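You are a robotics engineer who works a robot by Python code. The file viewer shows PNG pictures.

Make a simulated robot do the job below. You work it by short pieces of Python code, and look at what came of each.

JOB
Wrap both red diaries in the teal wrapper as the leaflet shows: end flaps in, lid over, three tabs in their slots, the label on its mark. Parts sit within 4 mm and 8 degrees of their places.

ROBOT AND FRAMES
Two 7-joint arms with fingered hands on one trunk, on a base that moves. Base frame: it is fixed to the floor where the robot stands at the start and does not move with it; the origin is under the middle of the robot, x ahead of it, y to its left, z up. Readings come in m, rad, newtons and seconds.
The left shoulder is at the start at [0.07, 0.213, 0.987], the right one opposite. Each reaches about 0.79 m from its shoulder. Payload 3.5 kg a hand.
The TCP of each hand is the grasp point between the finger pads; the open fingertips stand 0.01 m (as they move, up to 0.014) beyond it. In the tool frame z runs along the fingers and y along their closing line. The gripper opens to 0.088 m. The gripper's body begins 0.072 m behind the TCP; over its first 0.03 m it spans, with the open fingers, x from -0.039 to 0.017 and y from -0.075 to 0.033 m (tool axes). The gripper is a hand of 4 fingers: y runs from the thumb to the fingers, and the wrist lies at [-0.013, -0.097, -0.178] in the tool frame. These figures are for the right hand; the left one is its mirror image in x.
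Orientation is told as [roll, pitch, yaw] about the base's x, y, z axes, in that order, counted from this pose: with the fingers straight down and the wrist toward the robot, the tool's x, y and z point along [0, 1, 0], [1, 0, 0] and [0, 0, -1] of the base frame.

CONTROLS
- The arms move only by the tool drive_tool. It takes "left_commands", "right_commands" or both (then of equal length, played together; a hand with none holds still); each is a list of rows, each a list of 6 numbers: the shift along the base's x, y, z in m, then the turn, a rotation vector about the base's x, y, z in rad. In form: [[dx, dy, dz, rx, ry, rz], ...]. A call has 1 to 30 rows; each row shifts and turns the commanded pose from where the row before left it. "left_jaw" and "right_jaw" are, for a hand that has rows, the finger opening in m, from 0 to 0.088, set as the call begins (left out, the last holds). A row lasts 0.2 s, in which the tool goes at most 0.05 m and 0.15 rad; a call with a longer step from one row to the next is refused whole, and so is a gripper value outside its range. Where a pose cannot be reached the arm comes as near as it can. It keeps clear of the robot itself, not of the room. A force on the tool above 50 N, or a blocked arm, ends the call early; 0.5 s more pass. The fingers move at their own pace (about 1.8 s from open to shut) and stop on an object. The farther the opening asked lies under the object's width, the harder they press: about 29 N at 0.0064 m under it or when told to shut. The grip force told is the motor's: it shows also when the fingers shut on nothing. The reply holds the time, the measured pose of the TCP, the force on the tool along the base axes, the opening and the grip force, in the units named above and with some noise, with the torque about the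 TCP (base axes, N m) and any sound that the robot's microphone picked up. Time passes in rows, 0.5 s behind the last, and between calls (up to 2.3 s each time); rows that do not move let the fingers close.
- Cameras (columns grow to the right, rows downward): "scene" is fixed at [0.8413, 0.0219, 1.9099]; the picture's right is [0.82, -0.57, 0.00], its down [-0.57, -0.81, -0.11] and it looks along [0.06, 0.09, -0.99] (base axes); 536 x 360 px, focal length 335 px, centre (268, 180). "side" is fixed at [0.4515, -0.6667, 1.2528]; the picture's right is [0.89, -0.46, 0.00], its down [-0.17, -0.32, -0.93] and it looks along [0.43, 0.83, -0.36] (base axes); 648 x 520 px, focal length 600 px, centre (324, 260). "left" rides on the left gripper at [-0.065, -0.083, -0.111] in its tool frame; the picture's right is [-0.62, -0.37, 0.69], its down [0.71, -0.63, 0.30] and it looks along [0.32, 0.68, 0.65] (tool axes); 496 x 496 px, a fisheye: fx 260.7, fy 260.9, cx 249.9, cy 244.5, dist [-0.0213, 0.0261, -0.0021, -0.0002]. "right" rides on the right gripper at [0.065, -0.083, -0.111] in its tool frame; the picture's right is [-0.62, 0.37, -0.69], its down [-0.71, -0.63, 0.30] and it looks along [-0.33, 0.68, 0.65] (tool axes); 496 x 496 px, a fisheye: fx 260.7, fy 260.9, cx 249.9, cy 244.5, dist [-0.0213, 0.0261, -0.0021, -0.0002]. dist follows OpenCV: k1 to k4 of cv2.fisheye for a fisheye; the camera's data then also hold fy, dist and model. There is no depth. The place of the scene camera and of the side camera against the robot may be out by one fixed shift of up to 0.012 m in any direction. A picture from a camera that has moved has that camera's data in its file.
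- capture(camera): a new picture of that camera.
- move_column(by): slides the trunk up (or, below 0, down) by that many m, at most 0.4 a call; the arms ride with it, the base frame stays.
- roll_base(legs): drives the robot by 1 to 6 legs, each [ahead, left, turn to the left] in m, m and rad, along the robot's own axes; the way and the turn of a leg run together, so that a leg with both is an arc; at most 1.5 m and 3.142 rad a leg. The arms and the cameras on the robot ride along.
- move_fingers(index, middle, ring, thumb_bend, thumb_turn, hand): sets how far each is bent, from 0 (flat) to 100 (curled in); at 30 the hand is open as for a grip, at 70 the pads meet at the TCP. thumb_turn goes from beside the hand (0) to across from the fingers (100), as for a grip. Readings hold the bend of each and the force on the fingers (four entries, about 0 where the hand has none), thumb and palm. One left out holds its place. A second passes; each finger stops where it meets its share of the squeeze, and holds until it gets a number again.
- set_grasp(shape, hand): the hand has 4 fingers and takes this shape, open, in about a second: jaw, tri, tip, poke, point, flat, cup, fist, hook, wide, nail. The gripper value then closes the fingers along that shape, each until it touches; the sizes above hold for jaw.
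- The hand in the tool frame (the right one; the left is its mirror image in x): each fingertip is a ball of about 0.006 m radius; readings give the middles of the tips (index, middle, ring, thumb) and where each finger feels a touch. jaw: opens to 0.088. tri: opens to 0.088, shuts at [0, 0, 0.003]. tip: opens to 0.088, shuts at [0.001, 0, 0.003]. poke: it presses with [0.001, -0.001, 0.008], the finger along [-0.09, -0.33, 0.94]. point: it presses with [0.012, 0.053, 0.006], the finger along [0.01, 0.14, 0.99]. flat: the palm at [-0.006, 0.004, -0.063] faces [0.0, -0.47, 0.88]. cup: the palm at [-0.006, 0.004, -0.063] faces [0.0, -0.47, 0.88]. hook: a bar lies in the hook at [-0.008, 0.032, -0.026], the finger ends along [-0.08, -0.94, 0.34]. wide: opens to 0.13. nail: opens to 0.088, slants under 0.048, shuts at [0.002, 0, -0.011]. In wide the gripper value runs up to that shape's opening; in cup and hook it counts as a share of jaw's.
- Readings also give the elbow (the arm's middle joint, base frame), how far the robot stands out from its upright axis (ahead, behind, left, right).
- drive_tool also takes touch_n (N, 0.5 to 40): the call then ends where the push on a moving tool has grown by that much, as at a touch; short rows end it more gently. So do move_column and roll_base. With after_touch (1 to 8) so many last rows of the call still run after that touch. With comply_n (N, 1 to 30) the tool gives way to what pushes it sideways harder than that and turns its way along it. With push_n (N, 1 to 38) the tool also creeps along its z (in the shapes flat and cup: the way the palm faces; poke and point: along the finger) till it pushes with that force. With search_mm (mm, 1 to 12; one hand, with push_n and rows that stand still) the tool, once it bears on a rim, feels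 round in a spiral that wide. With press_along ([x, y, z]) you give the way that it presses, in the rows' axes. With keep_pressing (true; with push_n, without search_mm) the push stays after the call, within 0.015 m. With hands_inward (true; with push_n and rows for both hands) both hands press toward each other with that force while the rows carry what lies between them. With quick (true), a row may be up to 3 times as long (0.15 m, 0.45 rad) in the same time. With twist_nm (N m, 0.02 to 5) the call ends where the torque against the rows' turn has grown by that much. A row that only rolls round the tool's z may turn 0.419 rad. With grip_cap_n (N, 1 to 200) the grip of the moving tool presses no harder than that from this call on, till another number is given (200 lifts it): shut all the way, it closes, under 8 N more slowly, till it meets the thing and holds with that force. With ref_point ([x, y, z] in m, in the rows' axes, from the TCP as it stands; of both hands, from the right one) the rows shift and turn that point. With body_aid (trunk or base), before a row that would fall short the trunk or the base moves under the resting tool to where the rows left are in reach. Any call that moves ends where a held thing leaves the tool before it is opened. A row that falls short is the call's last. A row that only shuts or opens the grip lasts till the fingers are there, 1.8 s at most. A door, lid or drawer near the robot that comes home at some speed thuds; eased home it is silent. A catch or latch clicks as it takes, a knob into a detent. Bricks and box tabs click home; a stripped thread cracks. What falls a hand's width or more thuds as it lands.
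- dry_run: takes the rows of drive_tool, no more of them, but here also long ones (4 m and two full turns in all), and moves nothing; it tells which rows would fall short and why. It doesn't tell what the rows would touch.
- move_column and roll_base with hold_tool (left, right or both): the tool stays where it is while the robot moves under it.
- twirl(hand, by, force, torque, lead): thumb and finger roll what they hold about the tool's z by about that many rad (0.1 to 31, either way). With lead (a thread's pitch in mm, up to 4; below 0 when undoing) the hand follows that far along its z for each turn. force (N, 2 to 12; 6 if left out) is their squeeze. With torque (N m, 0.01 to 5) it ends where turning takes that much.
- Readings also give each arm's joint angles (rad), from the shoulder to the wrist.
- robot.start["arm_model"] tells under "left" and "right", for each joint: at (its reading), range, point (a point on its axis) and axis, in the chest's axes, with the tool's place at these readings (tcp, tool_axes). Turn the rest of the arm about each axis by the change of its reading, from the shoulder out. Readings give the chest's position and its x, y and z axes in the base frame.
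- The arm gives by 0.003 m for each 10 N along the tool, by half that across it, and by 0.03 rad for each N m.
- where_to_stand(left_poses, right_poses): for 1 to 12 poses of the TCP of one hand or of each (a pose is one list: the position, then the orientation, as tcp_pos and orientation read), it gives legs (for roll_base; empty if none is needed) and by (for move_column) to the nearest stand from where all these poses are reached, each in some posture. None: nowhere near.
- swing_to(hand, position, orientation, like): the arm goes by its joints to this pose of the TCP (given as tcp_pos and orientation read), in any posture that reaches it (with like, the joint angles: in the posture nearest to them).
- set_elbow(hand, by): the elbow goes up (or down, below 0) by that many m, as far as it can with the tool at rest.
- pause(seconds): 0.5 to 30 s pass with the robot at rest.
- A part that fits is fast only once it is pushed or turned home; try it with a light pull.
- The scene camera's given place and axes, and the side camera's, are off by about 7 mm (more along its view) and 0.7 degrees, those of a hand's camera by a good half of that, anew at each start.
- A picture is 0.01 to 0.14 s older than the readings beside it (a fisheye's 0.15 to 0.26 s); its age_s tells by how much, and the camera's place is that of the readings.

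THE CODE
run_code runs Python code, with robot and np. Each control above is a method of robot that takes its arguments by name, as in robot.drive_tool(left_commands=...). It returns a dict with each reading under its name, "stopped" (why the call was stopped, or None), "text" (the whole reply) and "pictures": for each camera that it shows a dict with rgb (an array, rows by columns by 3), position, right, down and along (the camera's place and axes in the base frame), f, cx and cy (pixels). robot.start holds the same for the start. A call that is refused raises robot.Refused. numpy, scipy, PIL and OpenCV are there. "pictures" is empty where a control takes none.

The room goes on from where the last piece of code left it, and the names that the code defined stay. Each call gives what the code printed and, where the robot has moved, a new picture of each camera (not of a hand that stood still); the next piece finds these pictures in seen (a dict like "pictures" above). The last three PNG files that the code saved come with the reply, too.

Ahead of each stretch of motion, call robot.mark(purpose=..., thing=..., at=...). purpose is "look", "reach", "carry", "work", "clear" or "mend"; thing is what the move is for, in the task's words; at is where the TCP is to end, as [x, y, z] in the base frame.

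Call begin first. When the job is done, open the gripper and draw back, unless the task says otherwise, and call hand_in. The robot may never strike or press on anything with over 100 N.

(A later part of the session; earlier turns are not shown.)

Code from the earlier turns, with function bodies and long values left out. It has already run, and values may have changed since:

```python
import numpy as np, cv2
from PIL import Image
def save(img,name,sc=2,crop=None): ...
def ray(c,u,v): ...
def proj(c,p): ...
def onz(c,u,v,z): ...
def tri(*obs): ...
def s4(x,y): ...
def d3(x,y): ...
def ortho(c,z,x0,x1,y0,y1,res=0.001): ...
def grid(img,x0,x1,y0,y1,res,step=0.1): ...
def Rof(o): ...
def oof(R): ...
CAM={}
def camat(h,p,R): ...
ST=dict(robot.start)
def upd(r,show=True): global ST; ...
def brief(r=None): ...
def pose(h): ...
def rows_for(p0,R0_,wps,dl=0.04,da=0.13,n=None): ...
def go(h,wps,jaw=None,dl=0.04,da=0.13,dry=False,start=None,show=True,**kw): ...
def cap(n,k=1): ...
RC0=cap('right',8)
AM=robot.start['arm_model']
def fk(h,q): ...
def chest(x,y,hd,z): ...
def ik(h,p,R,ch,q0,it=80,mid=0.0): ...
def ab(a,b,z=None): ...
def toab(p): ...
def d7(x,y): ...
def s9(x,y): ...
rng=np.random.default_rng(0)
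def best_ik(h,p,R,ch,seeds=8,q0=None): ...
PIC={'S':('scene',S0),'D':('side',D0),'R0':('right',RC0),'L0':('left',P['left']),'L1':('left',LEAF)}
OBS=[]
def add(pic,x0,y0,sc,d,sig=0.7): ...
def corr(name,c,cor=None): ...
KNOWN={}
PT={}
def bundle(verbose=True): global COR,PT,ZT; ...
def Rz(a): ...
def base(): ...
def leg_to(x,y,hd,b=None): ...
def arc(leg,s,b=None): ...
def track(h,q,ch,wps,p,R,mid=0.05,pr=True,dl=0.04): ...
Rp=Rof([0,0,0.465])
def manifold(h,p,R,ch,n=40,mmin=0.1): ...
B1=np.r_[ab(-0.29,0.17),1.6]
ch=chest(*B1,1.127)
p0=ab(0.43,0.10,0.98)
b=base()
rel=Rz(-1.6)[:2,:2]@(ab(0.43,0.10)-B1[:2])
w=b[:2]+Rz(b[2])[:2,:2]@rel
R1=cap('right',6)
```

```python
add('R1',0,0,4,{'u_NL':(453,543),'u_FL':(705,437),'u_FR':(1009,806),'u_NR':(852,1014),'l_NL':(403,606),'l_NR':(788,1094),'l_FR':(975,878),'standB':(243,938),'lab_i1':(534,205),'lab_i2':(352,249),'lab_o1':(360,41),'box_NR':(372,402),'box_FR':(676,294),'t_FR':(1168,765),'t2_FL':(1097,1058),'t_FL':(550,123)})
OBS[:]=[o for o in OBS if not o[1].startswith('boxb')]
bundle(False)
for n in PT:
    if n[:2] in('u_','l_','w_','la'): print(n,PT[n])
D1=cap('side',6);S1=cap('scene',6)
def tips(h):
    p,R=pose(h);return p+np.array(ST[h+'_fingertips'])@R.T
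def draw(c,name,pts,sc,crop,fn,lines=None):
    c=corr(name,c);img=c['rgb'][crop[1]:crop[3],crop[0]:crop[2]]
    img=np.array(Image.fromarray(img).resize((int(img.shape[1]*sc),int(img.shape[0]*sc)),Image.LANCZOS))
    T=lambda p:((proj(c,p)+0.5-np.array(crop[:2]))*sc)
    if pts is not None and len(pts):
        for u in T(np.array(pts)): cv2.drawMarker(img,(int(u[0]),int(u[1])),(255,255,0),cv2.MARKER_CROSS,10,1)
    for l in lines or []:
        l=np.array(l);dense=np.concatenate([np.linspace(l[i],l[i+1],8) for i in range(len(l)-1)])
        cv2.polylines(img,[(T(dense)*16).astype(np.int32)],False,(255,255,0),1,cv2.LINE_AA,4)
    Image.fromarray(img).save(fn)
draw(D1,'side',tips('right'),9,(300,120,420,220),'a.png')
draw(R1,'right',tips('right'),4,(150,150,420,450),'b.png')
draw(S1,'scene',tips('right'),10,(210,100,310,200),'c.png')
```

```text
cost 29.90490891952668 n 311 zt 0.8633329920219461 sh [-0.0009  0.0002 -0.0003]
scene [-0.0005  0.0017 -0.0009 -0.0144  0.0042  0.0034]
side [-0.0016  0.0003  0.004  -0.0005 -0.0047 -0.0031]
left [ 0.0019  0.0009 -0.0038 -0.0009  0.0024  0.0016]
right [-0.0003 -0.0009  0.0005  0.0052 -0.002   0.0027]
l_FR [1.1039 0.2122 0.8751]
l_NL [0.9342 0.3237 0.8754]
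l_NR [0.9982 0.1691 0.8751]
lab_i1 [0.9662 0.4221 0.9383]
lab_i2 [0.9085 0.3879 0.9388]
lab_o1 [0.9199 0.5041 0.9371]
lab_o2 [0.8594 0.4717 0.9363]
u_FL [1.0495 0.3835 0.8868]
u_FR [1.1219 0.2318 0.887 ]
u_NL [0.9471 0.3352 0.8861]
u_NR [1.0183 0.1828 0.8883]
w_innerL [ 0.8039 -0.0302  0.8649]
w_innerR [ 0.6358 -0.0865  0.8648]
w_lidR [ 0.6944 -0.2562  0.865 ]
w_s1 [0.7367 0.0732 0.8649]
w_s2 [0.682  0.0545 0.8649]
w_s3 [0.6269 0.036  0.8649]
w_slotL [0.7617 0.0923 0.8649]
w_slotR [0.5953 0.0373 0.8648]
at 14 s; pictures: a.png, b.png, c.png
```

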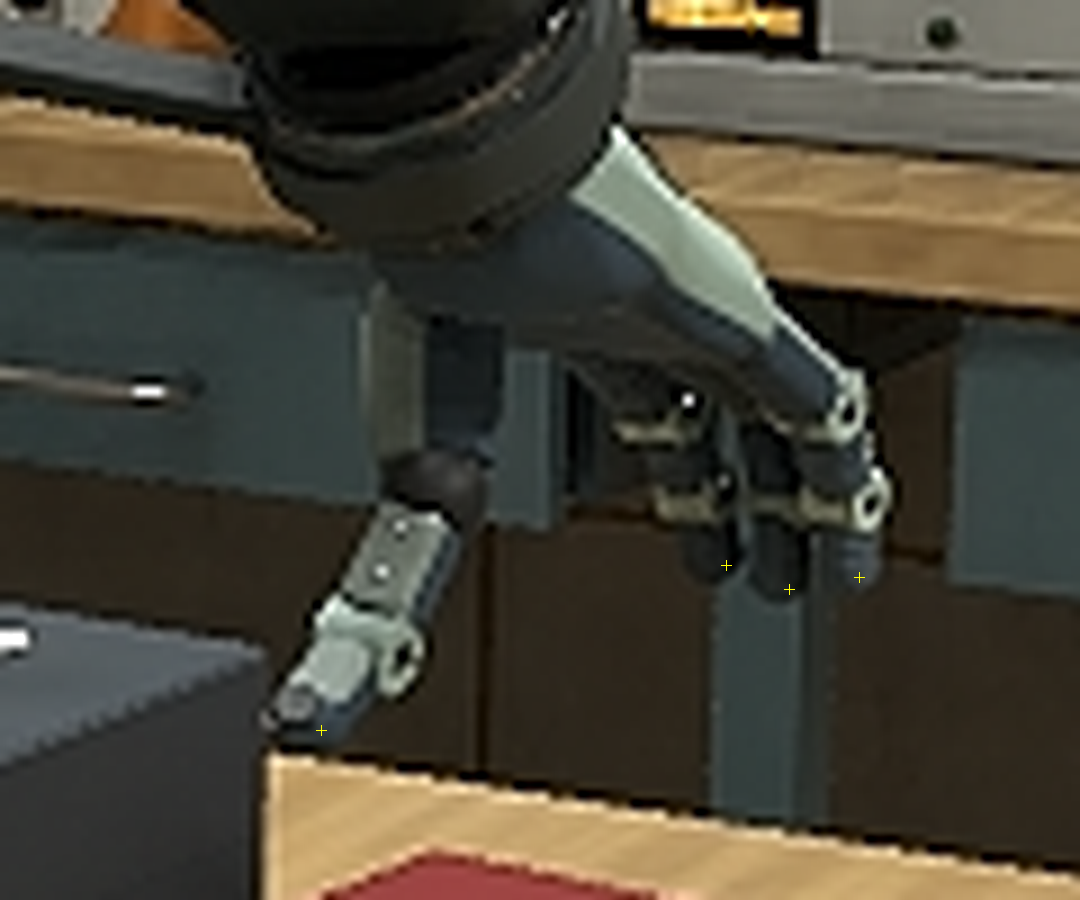

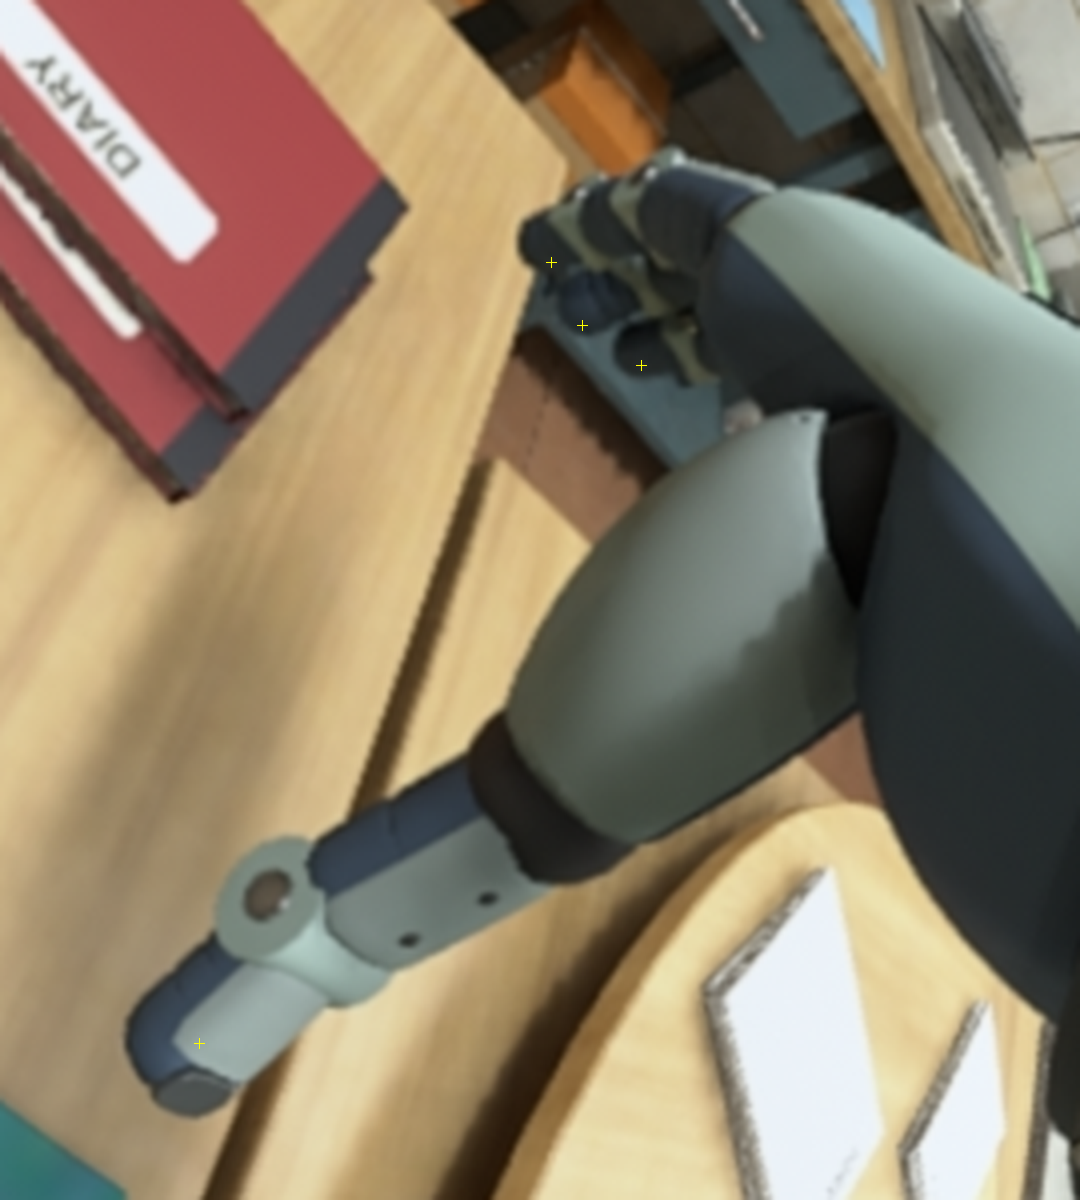

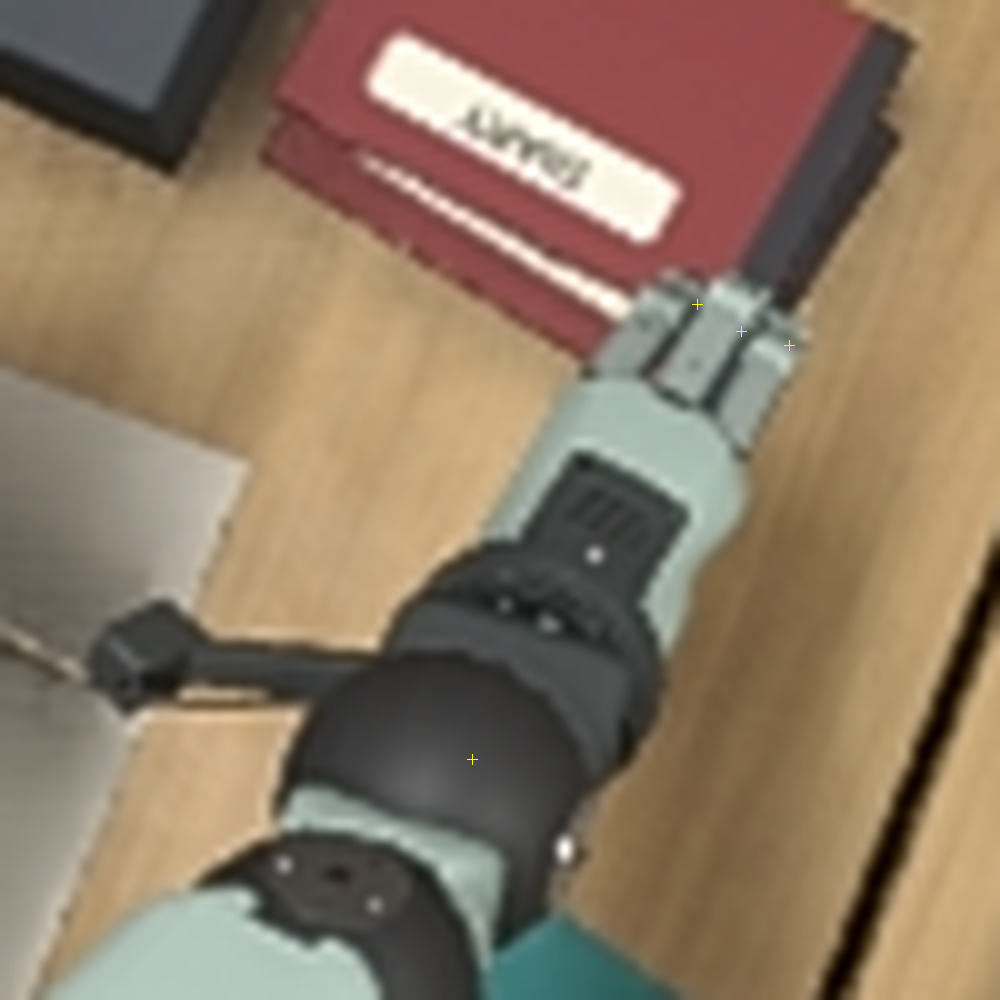

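```python
def rectfit(names):
    q=np.array([PT[n] for n in names]);c=q.mean(0)
    d=(q[1]-q[0]+q[2]-q[3])/2;e=(q[3]-q[0]+q[2]-q[1])/2
    yaw=(np.arctan2(d[1],d[0])*0.4+(np.arctan2(e[1],e[0])+np.pi/2)*0.6)
    return c,yaw,np.linalg.norm(d),np.linalg.norm(e)
c,yaw,wd,ln=rectfit(['u_NL','u_FL','u_FR','u_NR']);print(c,yaw,wd,ln)
Rp=Rof([0,0,yaw]);g=c+Rp[:,0]*0.004;g[2]=0.915
go('right',[(g+[-0.02,-0.02,0.025],Rp),(g,Rp)],dry=True)
go('right',[(g+[-0.02,-0.02,0.025],Rp),(g,Rp)],dl=0.035)
print(ST['right_joint angles'],toab(ST['right_elbow']),ST['right_elbow'],ST['chest position'])
R2=cap('right',6);PIC['R2']=('right',R2);D2=cap('side',6)
draw(R2,'right',[PT[n] for n in PT if n[:2] in('u_','l_','la','bo','t_','t2')]+list(tips('right')),2.6,(0,0,496,496),'a.png')
draw(D2,'side',tips('right'),8,(290,160,440,280),'b.png')
```

```text
[1.0342 0.2833 0.8871] 0.44123842989165 0.11395134623543178 0.1681909906859246
5 every row is in reach
right fingertips at the last pose, as now bent (base frame): [[1.094, 0.322, 0.926], [1.1, 0.309, 0.925], [1.107, 0.297, 0.928], [0.969, 0.257, 0.927]]
t 15.6 stopped: None
  L [-0.1848  0.2234  1.2405] [ 0.004 -0.268  1.003] F [0.0, 0.9, 0.3] w 0.0875 g 0.2 ff [0.0, 0.0, 0.1, 0.1, 0.1, 0.0]
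  R [1.0328 0.2875 0.9127] [-0.005  0.     0.44 ] F [0.1, 0.7, 0.8] w 0.1294 g 0.0 ff [0.0, 0.0, 0.1, 0.0, 0.1, 0.0]
   ["right joints allow a turn about the tool's z of: [0.524, -0.524]"]
[2.037, 0.768, -0.656, 0.81, -0.119, -0.475, 0.417] [0.2128 0.1638] [0.7219, 0.0807, 1.1936] [0.2994, -0.1894, 1.1259]
at 16 s; pictures: scene, right, side, a.png, b.png
```

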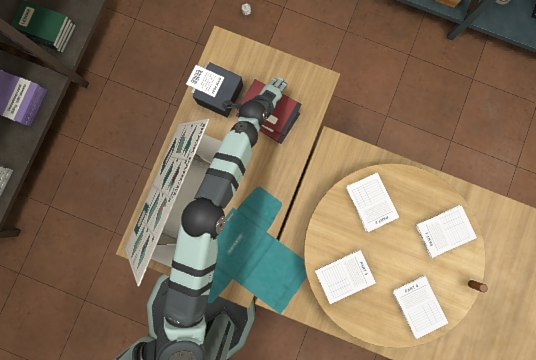

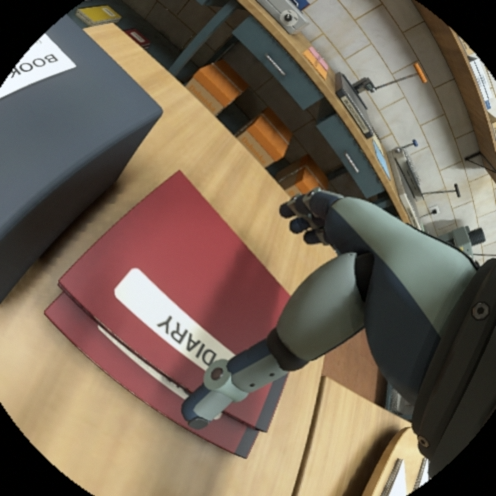

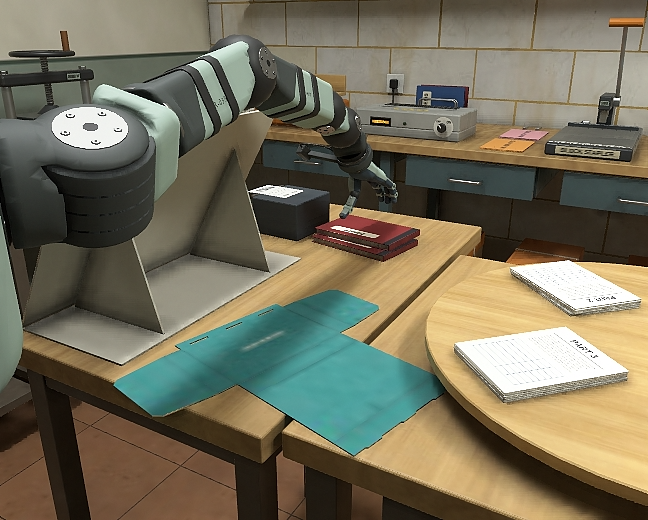

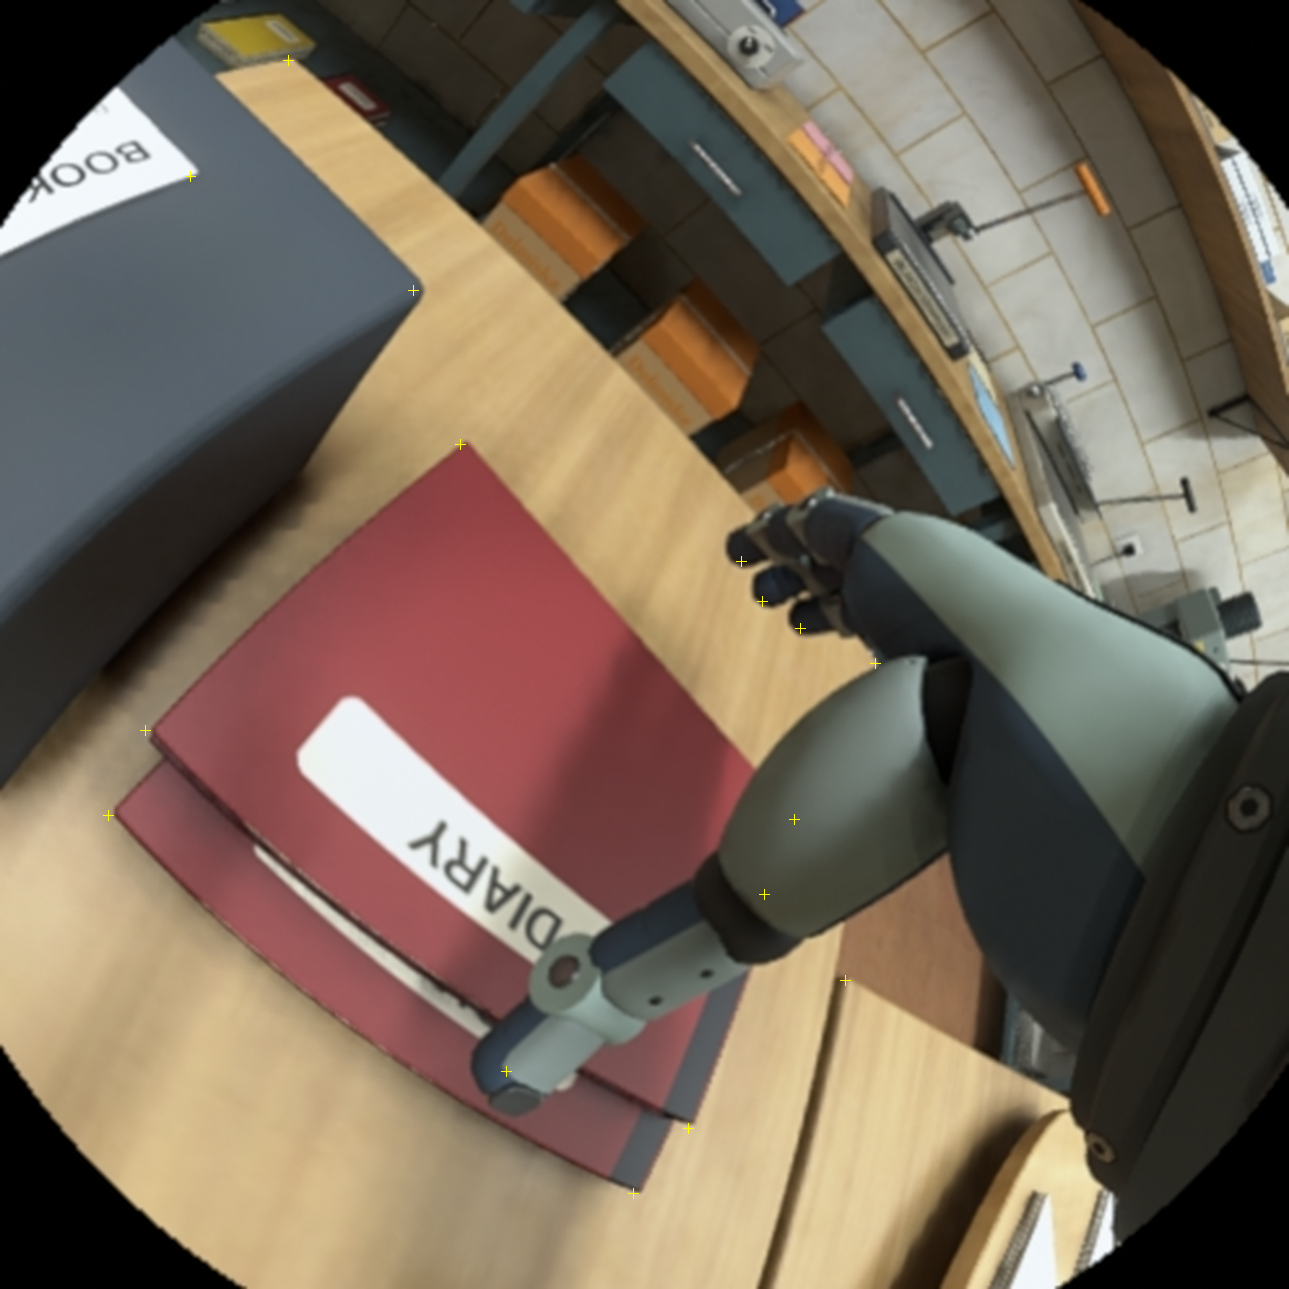

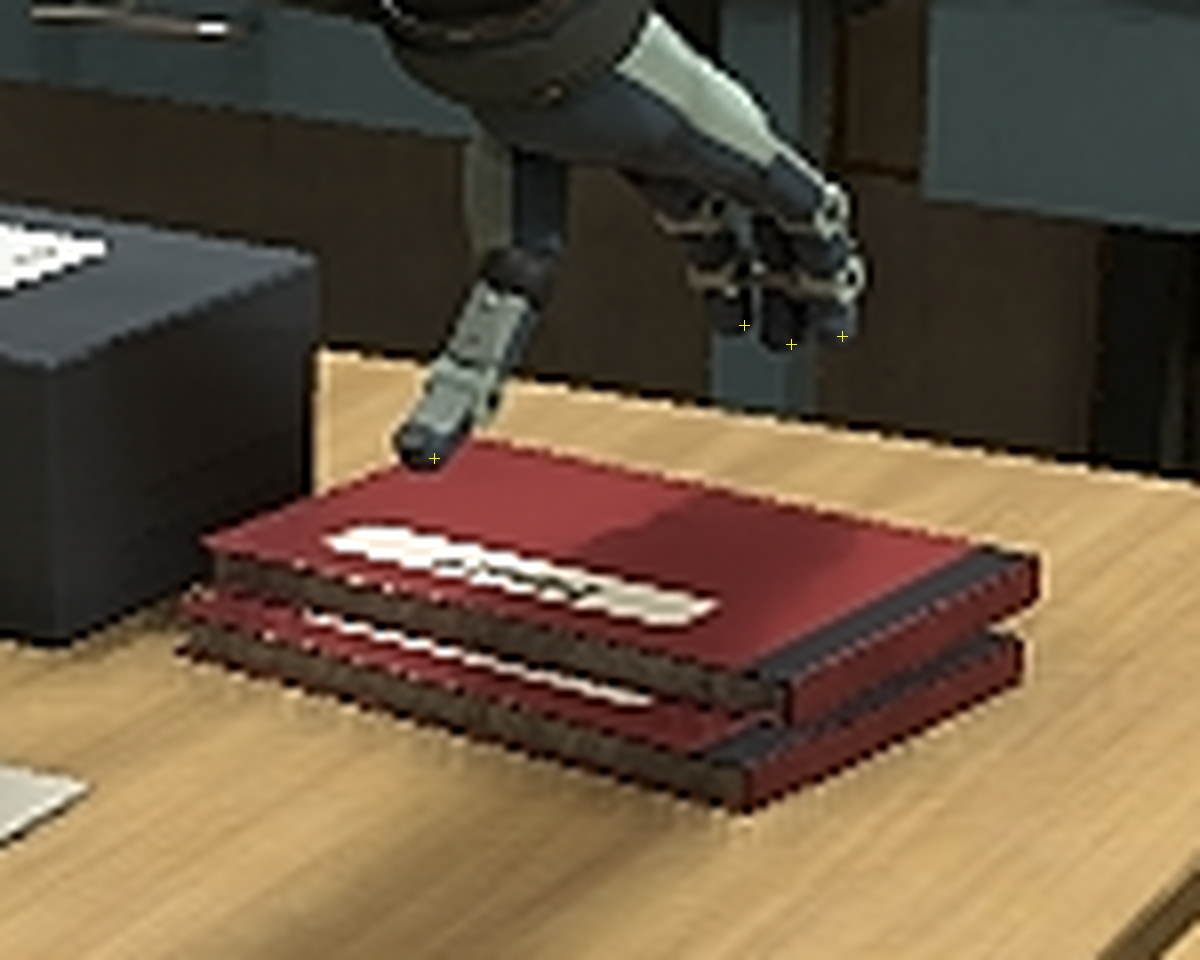

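```python
add('R2',0,0,2.6,{'u_NL':(151,733),'u_FL':(466,438),'u_NR':(697,1122),'l_NL':(113,811),'l_NR':(641,1190),'lab_i1':(199,172),'box_FR':(424,289),'t2_FL':(846,980),'t_FL':(293,59)})
PIC['D2']=('side',D2)
p,R=pose('right');nom=np.array([[0.0051,0.0705,-0.0135],[-0.009,0.0705,-0.0108],[-0.023,0.071,-0.0138],[0,-0.0712,-0.0128]])
for i,n in enumerate('imrt'): KNOWN['k2'+n]=p+R@nom[i]
add('D2',290,160,8,{'k2i':(730,312),'k2m':(779,326),'k2r':(835,322),'k2t':(421,446)},0.8)
add('R2',0,0,2.6,{'k2i':(746,548),'k2m':(771,587),'k2r':(806,616),'k2t':(503,1073)},2.5)
bundle(False)
c,yaw,wd,ln=rectfit(['u_NL','u_FL','u_FR','u_NR']);print(c,yaw,wd,ln,[PT[n] for n in ['l_NL','l_NR','l_FR']])
rc=corr('right',R2);p,R=pose('right')
def onplane(c,u,v,p0,n):
    o,d=ray(c,u,v);return o+d*((p0-o)@n)/(d@n)
for nm,(x,y),off in [('tip',(503,1073),0),('ip',(565,970),0.009),('mcp',(735,905),0.0)]:
    print(nm,R.T@(onplane(rc,x/2.6,y/2.6,p+R[:,0]*off,R[:,0])-p))
```

```text
cost 36.52098151438176 n 351 zt 0.860172344927689 sh [-0.0005 -0.0024 -0.0014]
scene [ 0.002   0.0036 -0.0011 -0.0137  0.0048  0.0049]
side [ 0.0001  0.0031  0.001  -0.001  -0.0035 -0.0023]
left [ 0.0031  0.0008 -0.0027 -0.0007  0.0034  0.0027]
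right [-0.0008  0.0015  0.0031  0.0041 -0.0009  0.0038]
[1.0371 0.2811 0.884 ] 0.44432431371616526 0.11525434603489348 0.16890739578916314 [array([0.9363, 0.322 , 0.8721]), array([1.0009, 0.1665, 0.8722]), array([1.1067, 0.2096, 0.8718])]
tip [ 0.     -0.0714 -0.0131]
ip [ 0.009  -0.0552 -0.0288]
mcp [ 0.     -0.0389 -0.0467]
at 16 s; pictures: none, as the robot has not moved
```

```python
Rp=Rof([0,0,0.443]);g=np.array([1.0365,0.2815,0.872])+Rp[:,0]*0.004
go('right',[(g,Rp,3)])
upd(robot.drive_tool(right_commands=[[0]*6],right_jaw=0.095,grip_cap_n=14))
print(ST['text'])
R3=cap('right',4);D3=cap('side',4)
draw(R3,'right',tips('right'),3,(0,100,400,496),'a.png')
draw(D3,'side',tips('right'),8,(290,160,440,280),'b.png')
```

```text
t 17.0 stopped: None
  L [-0.1846  0.2235  1.2406] [ 0.003 -0.265  1.004] F [0.0, 0.3, 0.1] w 0.0875 g 0.1 ff [0.1, 0.0, 0.0, 0.0, 0.1, 0.0]
  R [1.0349 0.2848 0.8731] [0.003 0.004 0.44 ] F [0.4, 0.2, 0.3] w 0.1294 g 0.1 ff [0.0, 0.1, 0.0, 0.0, 0.0, 0.1]
   ["right joints allow a turn about the tool's z of: [0.524, -0.524]"]
t 18.1 stopped: None
  L [-0.1852  0.2233  1.2403] [ 0.003 -0.266  1.005] F [-0.8, 0.1, 0.7] w 0.0875 g 0.0 ff [0.0, 0.0, 0.0, 0.0, 0.1, 0.1]
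  R [1.0349 0.2853 0.876 ] [0.001 0.002 0.44 ] F [1.3, 0.0, 4.0] w 0.1143 g 7.2 ff [4.3, 2.2, 2.0, 0.1, 7.2, 0.0]
   ["right joints allow a turn about the tool's z of: [0.524, -0.524]"]
t: 18.1
left_tcp_pos: [-0.1852, 0.2233, 1.2403]
left_orientation: [0.003, -0.266, 1.005]
left_contact_force: [-0.8, 0.1, 0.7]
left_mean force: [0.15, 0.09, -0.16]
left_wrist_torque: [0.01, 0.02, -0.03]
left_width: 0.0875
left_gripper_force: 0.0
left_shape: jaw
left_bend: [30.0, 30.0, 30.0, 30.0, 97.0]
left_finger forces: [0.0, 0.0, 0.0, 0.0, 0.1, 0.1]
left_fingertips: [[-0.0047, 0.0497, 0.0017], [0.0088, 0.0498, 0.0034], [0.0236, 0.0503, -0.0002], [0.0, -0.0505, 0.001]]
left_joint angles: [2.965, 0.681, -0.719, 0.958, -1.449, -1.012, -0.061]
left_elbow: [-0.1174, -0.0724, 1.3362]
right_tcp_pos: [1.0349, 0.2853, 0.876]
right_orientation: [0.001, 0.002, 0.44]
right_contact_force: [1.3, 0.0, 4.0]
right_mean force: [0.78, 0.18, 1.78]
right_wrist_torque: [-0.05, 0.12, 0.03]
right_width: 0.1143
right_gripper_force: 7.2
right_shape: wide
right_bend: [22.0, 23.0, 22.0, 0.0, 100.0]
right_finger forces: [4.3, 2.2, 2.0, 0.1, 7.2, 0.0]
right_fingertips: [[0.0052, 0.0606, -0.0053], [-0.0092, 0.0609, -0.0026], [-0.0234, 0.0609, -0.0054], [-0.0002, -0.065, -0.0083]]
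right_touch: [[0.0063, 0.0566, -0.0094], [-0.009, 0.0557, -0.0034], [-0.0242, 0.0556, -0.0079], [0.0003, -0.0591, -0.0084]]
right_joint angles: [1.925, 0.806, -0.585, 0.771, -0.124, -0.424, 0.433]
right_elbow: [0.7262, 0.081, 1.17]
right joints allow a turn about the tool's z of: [0.524, -0.524]
trunk travel left (down, up): [-0.689, 0.151]
robot x, y, heading: [0.2959, -0.1911, 1.602]
stands out: [0.492, 0.265, 0.648, 0.826]
chest position: [0.2991, -0.1897, 1.1259]
chest axes: [[-0.0317, 0.9995, -0.0021], [-0.9995, -0.0317, -0.0002], [-0.0003, 0.0021, 1.0]]
at 18 s; pictures: scene, right, side, a.png, b.png
```

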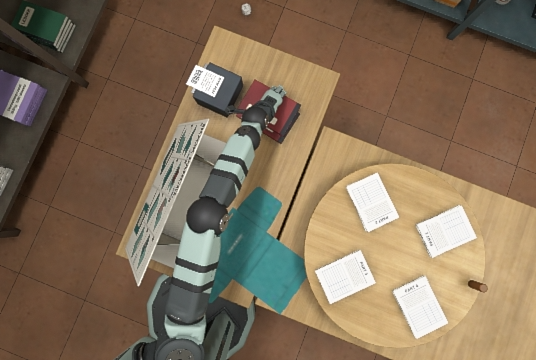

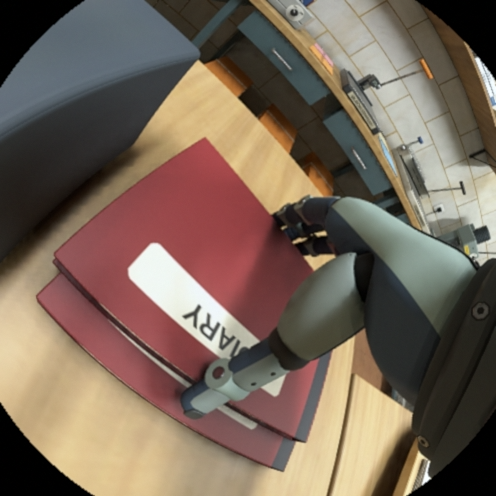

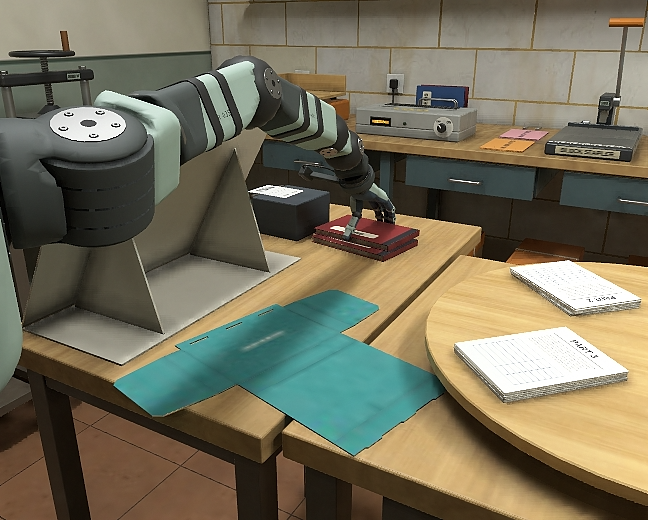

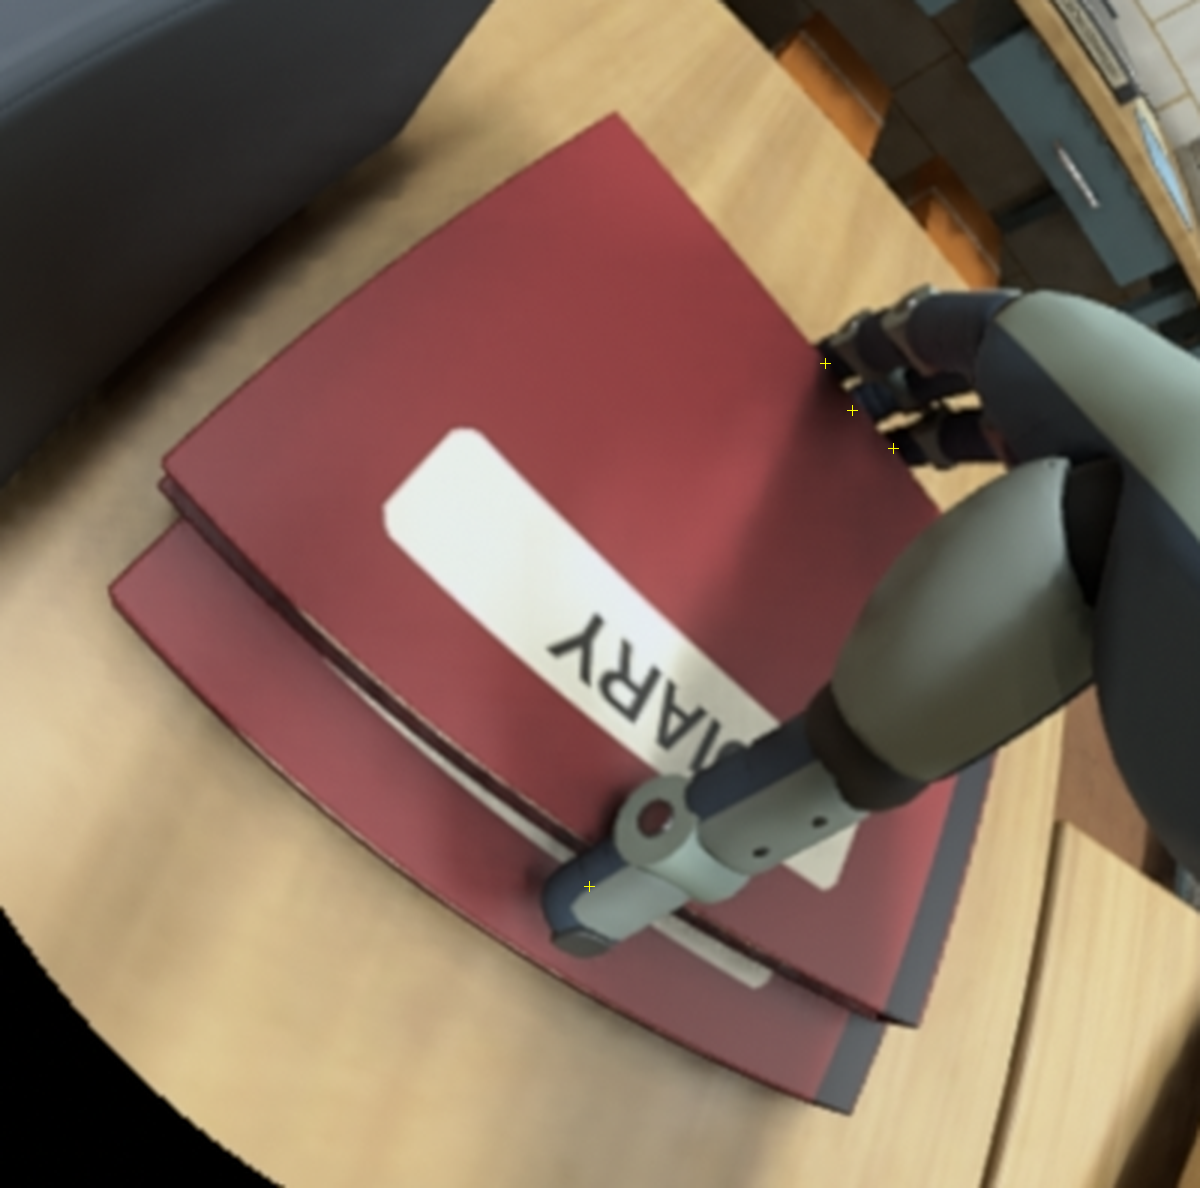

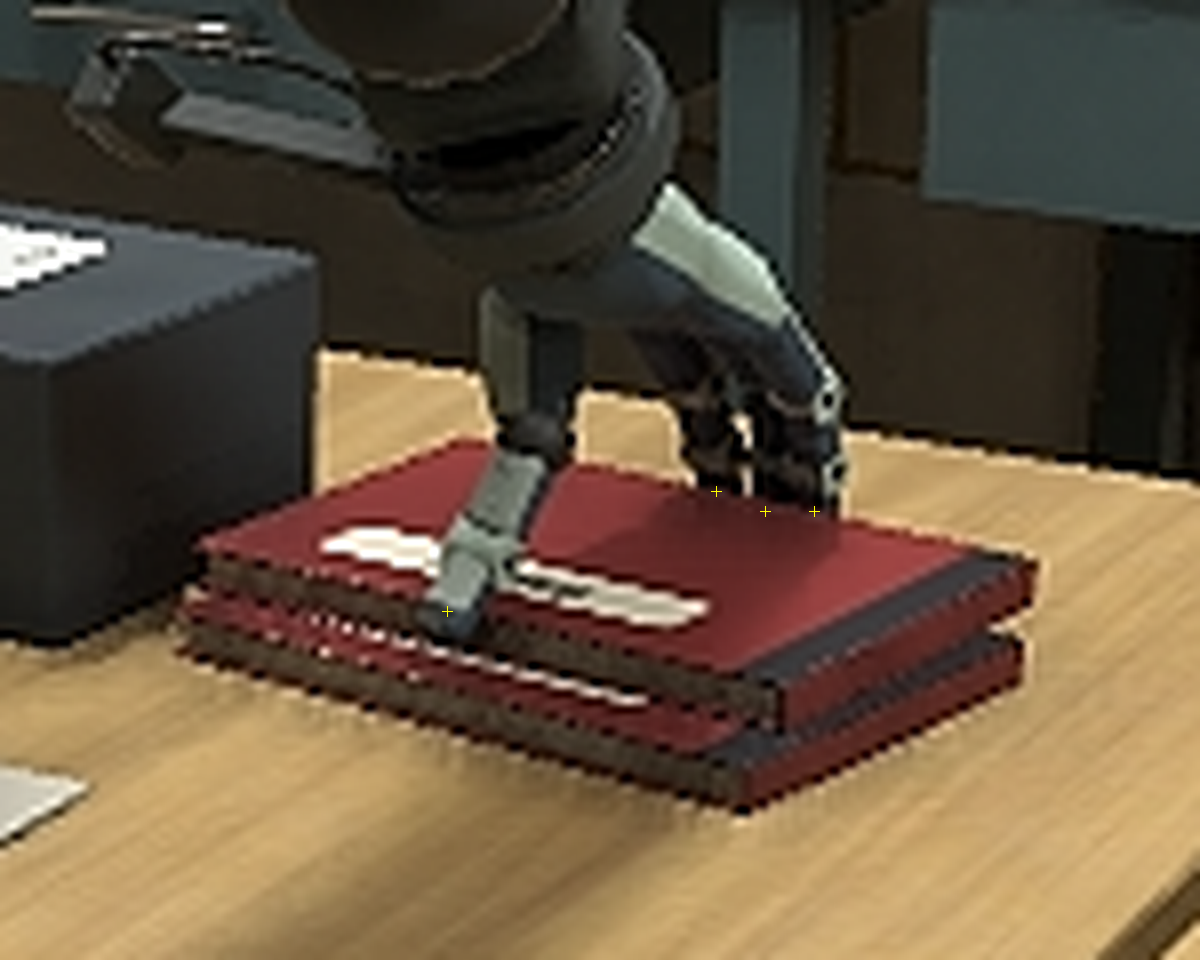

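```python
robot.mark(purpose='carry',thing='upper red diary onto the wrapper base',at=[0.70,0.0,0.865])
upd(robot.drive_tool(right_commands=[[0,0,0.003,0,0,0],[0,0,0.005,0,0,0],[-0.003,-0.003,0.008,0,0,0],[-0.008,-0.008,0.010,0,0,0]]))
print(ST.get('right_touch'),ST['right_fingertips'])
R3=cap('right',4);D3=cap('side',4)
draw(R3,'right',tips('right'),3,(0,100,400,496),'a.png')
draw(D3,'side',tips('right'),8,(290,160,440,280),'b.png')
```

```text
t 19.6 stopped: stopped in row 4 (right hand): the held thing left the tool; the commanded pose is now the measured one
  L [-0.1841  0.2226  1.2416] [ 0.003 -0.264  1.004] F [0.3, 1.4, 0.0] w 0.0875 g 0.0 ff [0.0, 0.1, 0.1, 0.0, 0.1, 0.0]
  R [1.0241 0.2752 0.898 ] [0.001 0.004 0.44 ] F [0.4, 0.1, -0.5] w 0.0962 g 0.0 ff [0.0, 0.1, 0.1, 0.0, 0.1, 0.0]
   ["right joints allow a turn about the tool's z of: [0.698, -0.698]", 'stopped in row 4 (right hand): the held thing left the tool; the commanded pose is now the measured one']
[[0.0063, 0.0566, -0.0094], [-0.009, 0.0557, -0.0034], [-0.0242, 0.0556, -0.0079], [0.0003, -0.0591, -0.0084]] [[0.0048, 0.0533, -0.0001], [-0.0087, 0.0535, 0.0013], [-0.0228, 0.0539, -0.0023], [-0.0001, -0.0532, -0.0011]]
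at 20 s; pictures: scene, right, side, a.png, b.png
```

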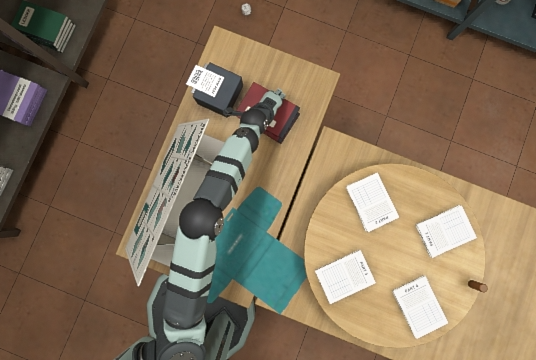

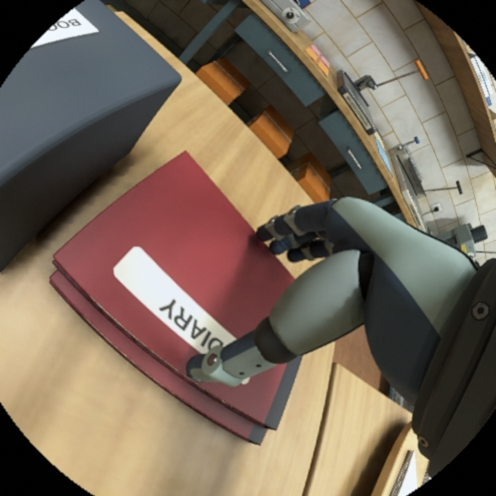

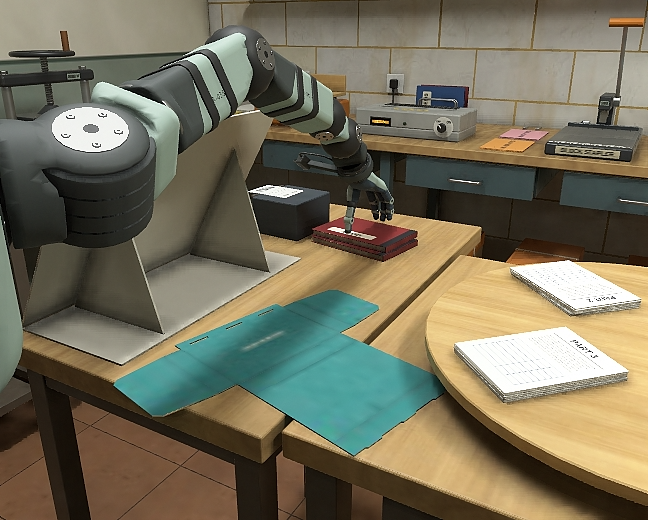

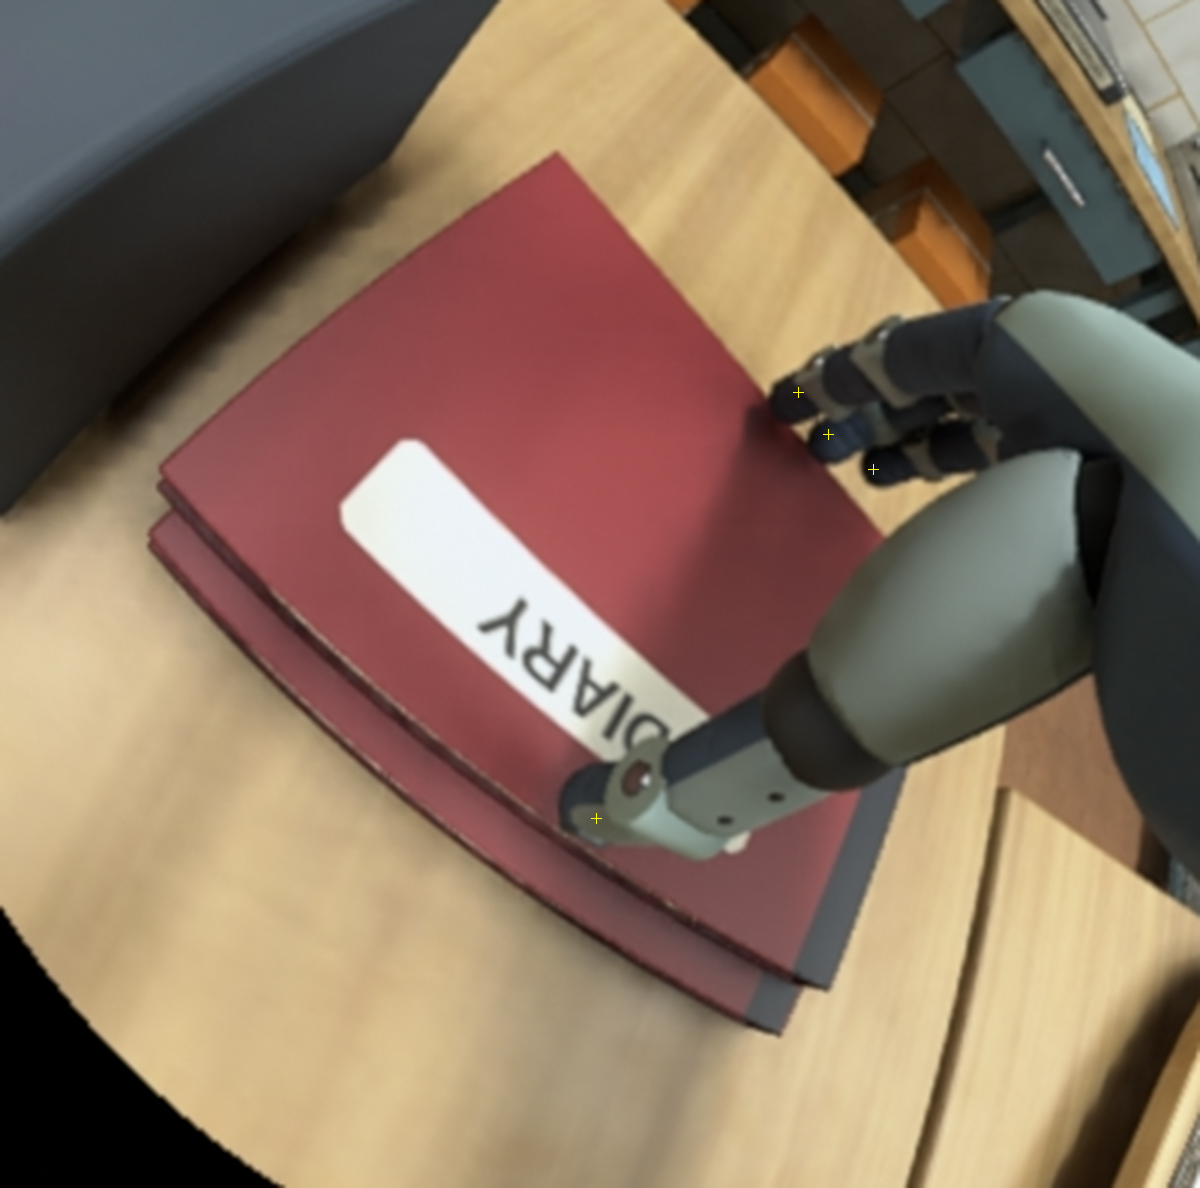

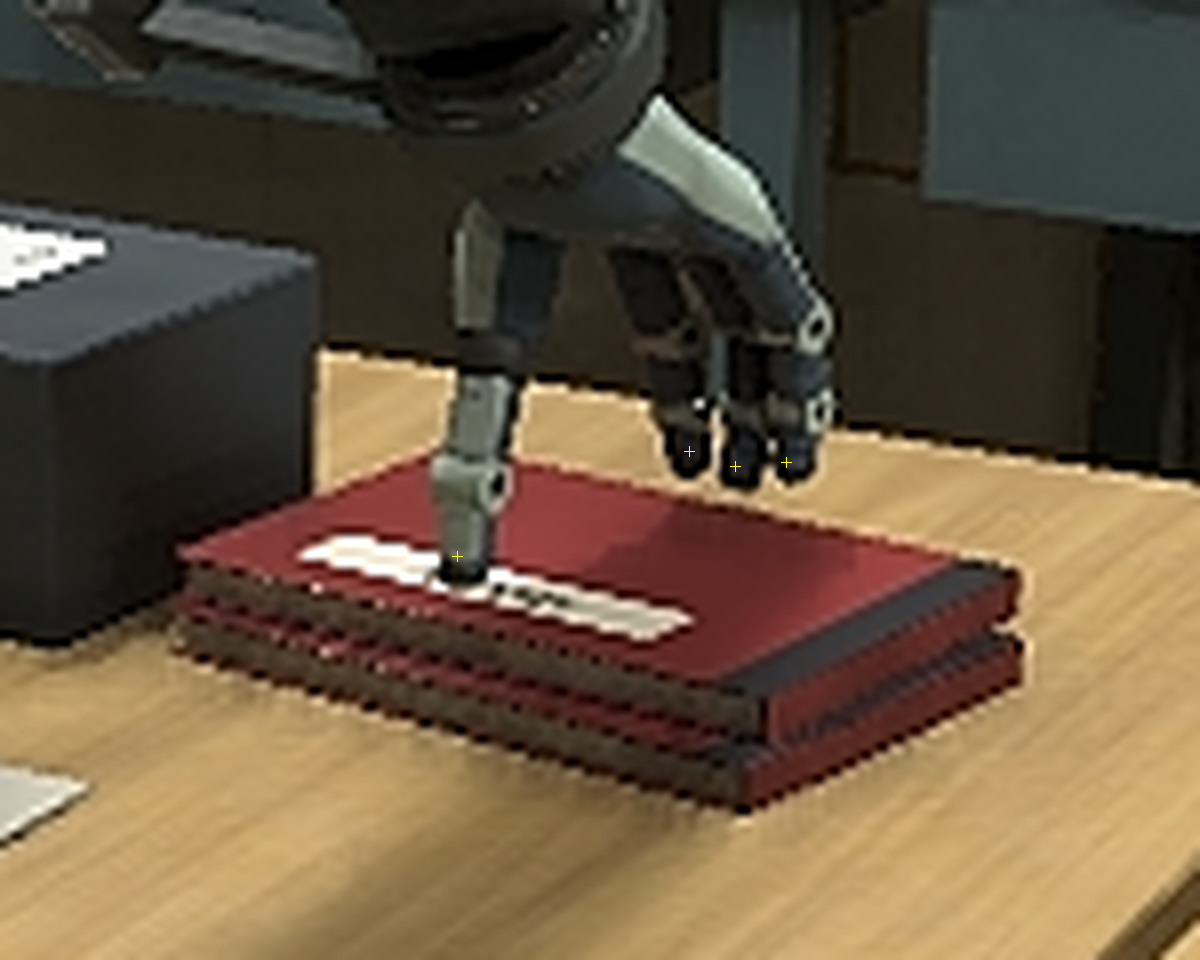

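```python
r=robot.capture(camera='right');print(r['text'])
upd(r,False)
R3=cap('right',4)
rc=corr('right',R3);p,R=pose('right')
for nm,(x,y),off in [('tip',(585,812),0),('ip',(638,778),0.009),('mcp',(815,725),0.0)]:
    print(nm,R.T@(onplane(rc,x/3,100+y/3,p+R[:,0]*off,R[:,0])-p))
c0=corr('right',RC0);p0,R0s=np.array(robot.start['right_tcp_pos']),Rof(robot.start['right_orientation'])
for nm,(x,y),off in [('tip',(437,815),0),('ip',(470,772),0.009),('mcp',(600,735),0.0)]:
    print('jaw',nm,R0s.T@(onplane(c0,x/2.2,y/2.2,p0+R0s[:,0]*off,R0s[:,0])-p0))
def toolview(c,p,R,x,fn,y0=-0.1,y1=0.1,z0=-0.11,z1=0.03,res=0.0002):
    Y,Z=np.meshgrid(np.arange(y0,y1,res),np.arange(z0,z1,res));pts=p+np.stack([np.full_like(Y,x),Y,Z],-1)@R.T
    uv=proj(c,pts).astype(np.float32);im=cv2.remap(c['rgb'],uv[...,0],uv[...,1],cv2.INTER_CUBIC)
    for y in np.arange(y0,y1,0.02): cv2.line(im,(int((y-y0)/res),0),(int((y-y0)/res),im.shape[0]),(255,255,0),1)
    for z in np.arange(-0.1,z1,0.02): cv2.line(im,(0,int((z-z0)/res)),(im.shape[1],int((z-z0)/res)),(255,255,0),1)
    return im
a=[toolview(c0,p0,R0s,0.003,'',y1=-0.0),toolview(rc,p,R,0.003,'',y1=-0.0)]
c2=corr('right',R2);M=np.stack([R2['right'],R2['down'],R2['along']],1)@np.linalg.inv(np.stack(CAM['right']['ax'],1));p2=R2['position']-M@CAM['right']['p']
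a.append(toolview(c2,p2,M,0.003,'',y1=-0.0))
Image.fromarray(np.hstack(a)).save('a.png')
```

```text
taken
tip [ 0.     -0.0526  0.0023]
ip [ 0.009  -0.0507 -0.0217]
mcp [-0.    -0.037 -0.04 ]
jaw tip [ 0.     -0.0503 -0.0021]
jaw ip [ 0.009  -0.0445 -0.0206]
jaw mcp [-0.     -0.0311 -0.0403]
at 20 s; pictures: a.png
```

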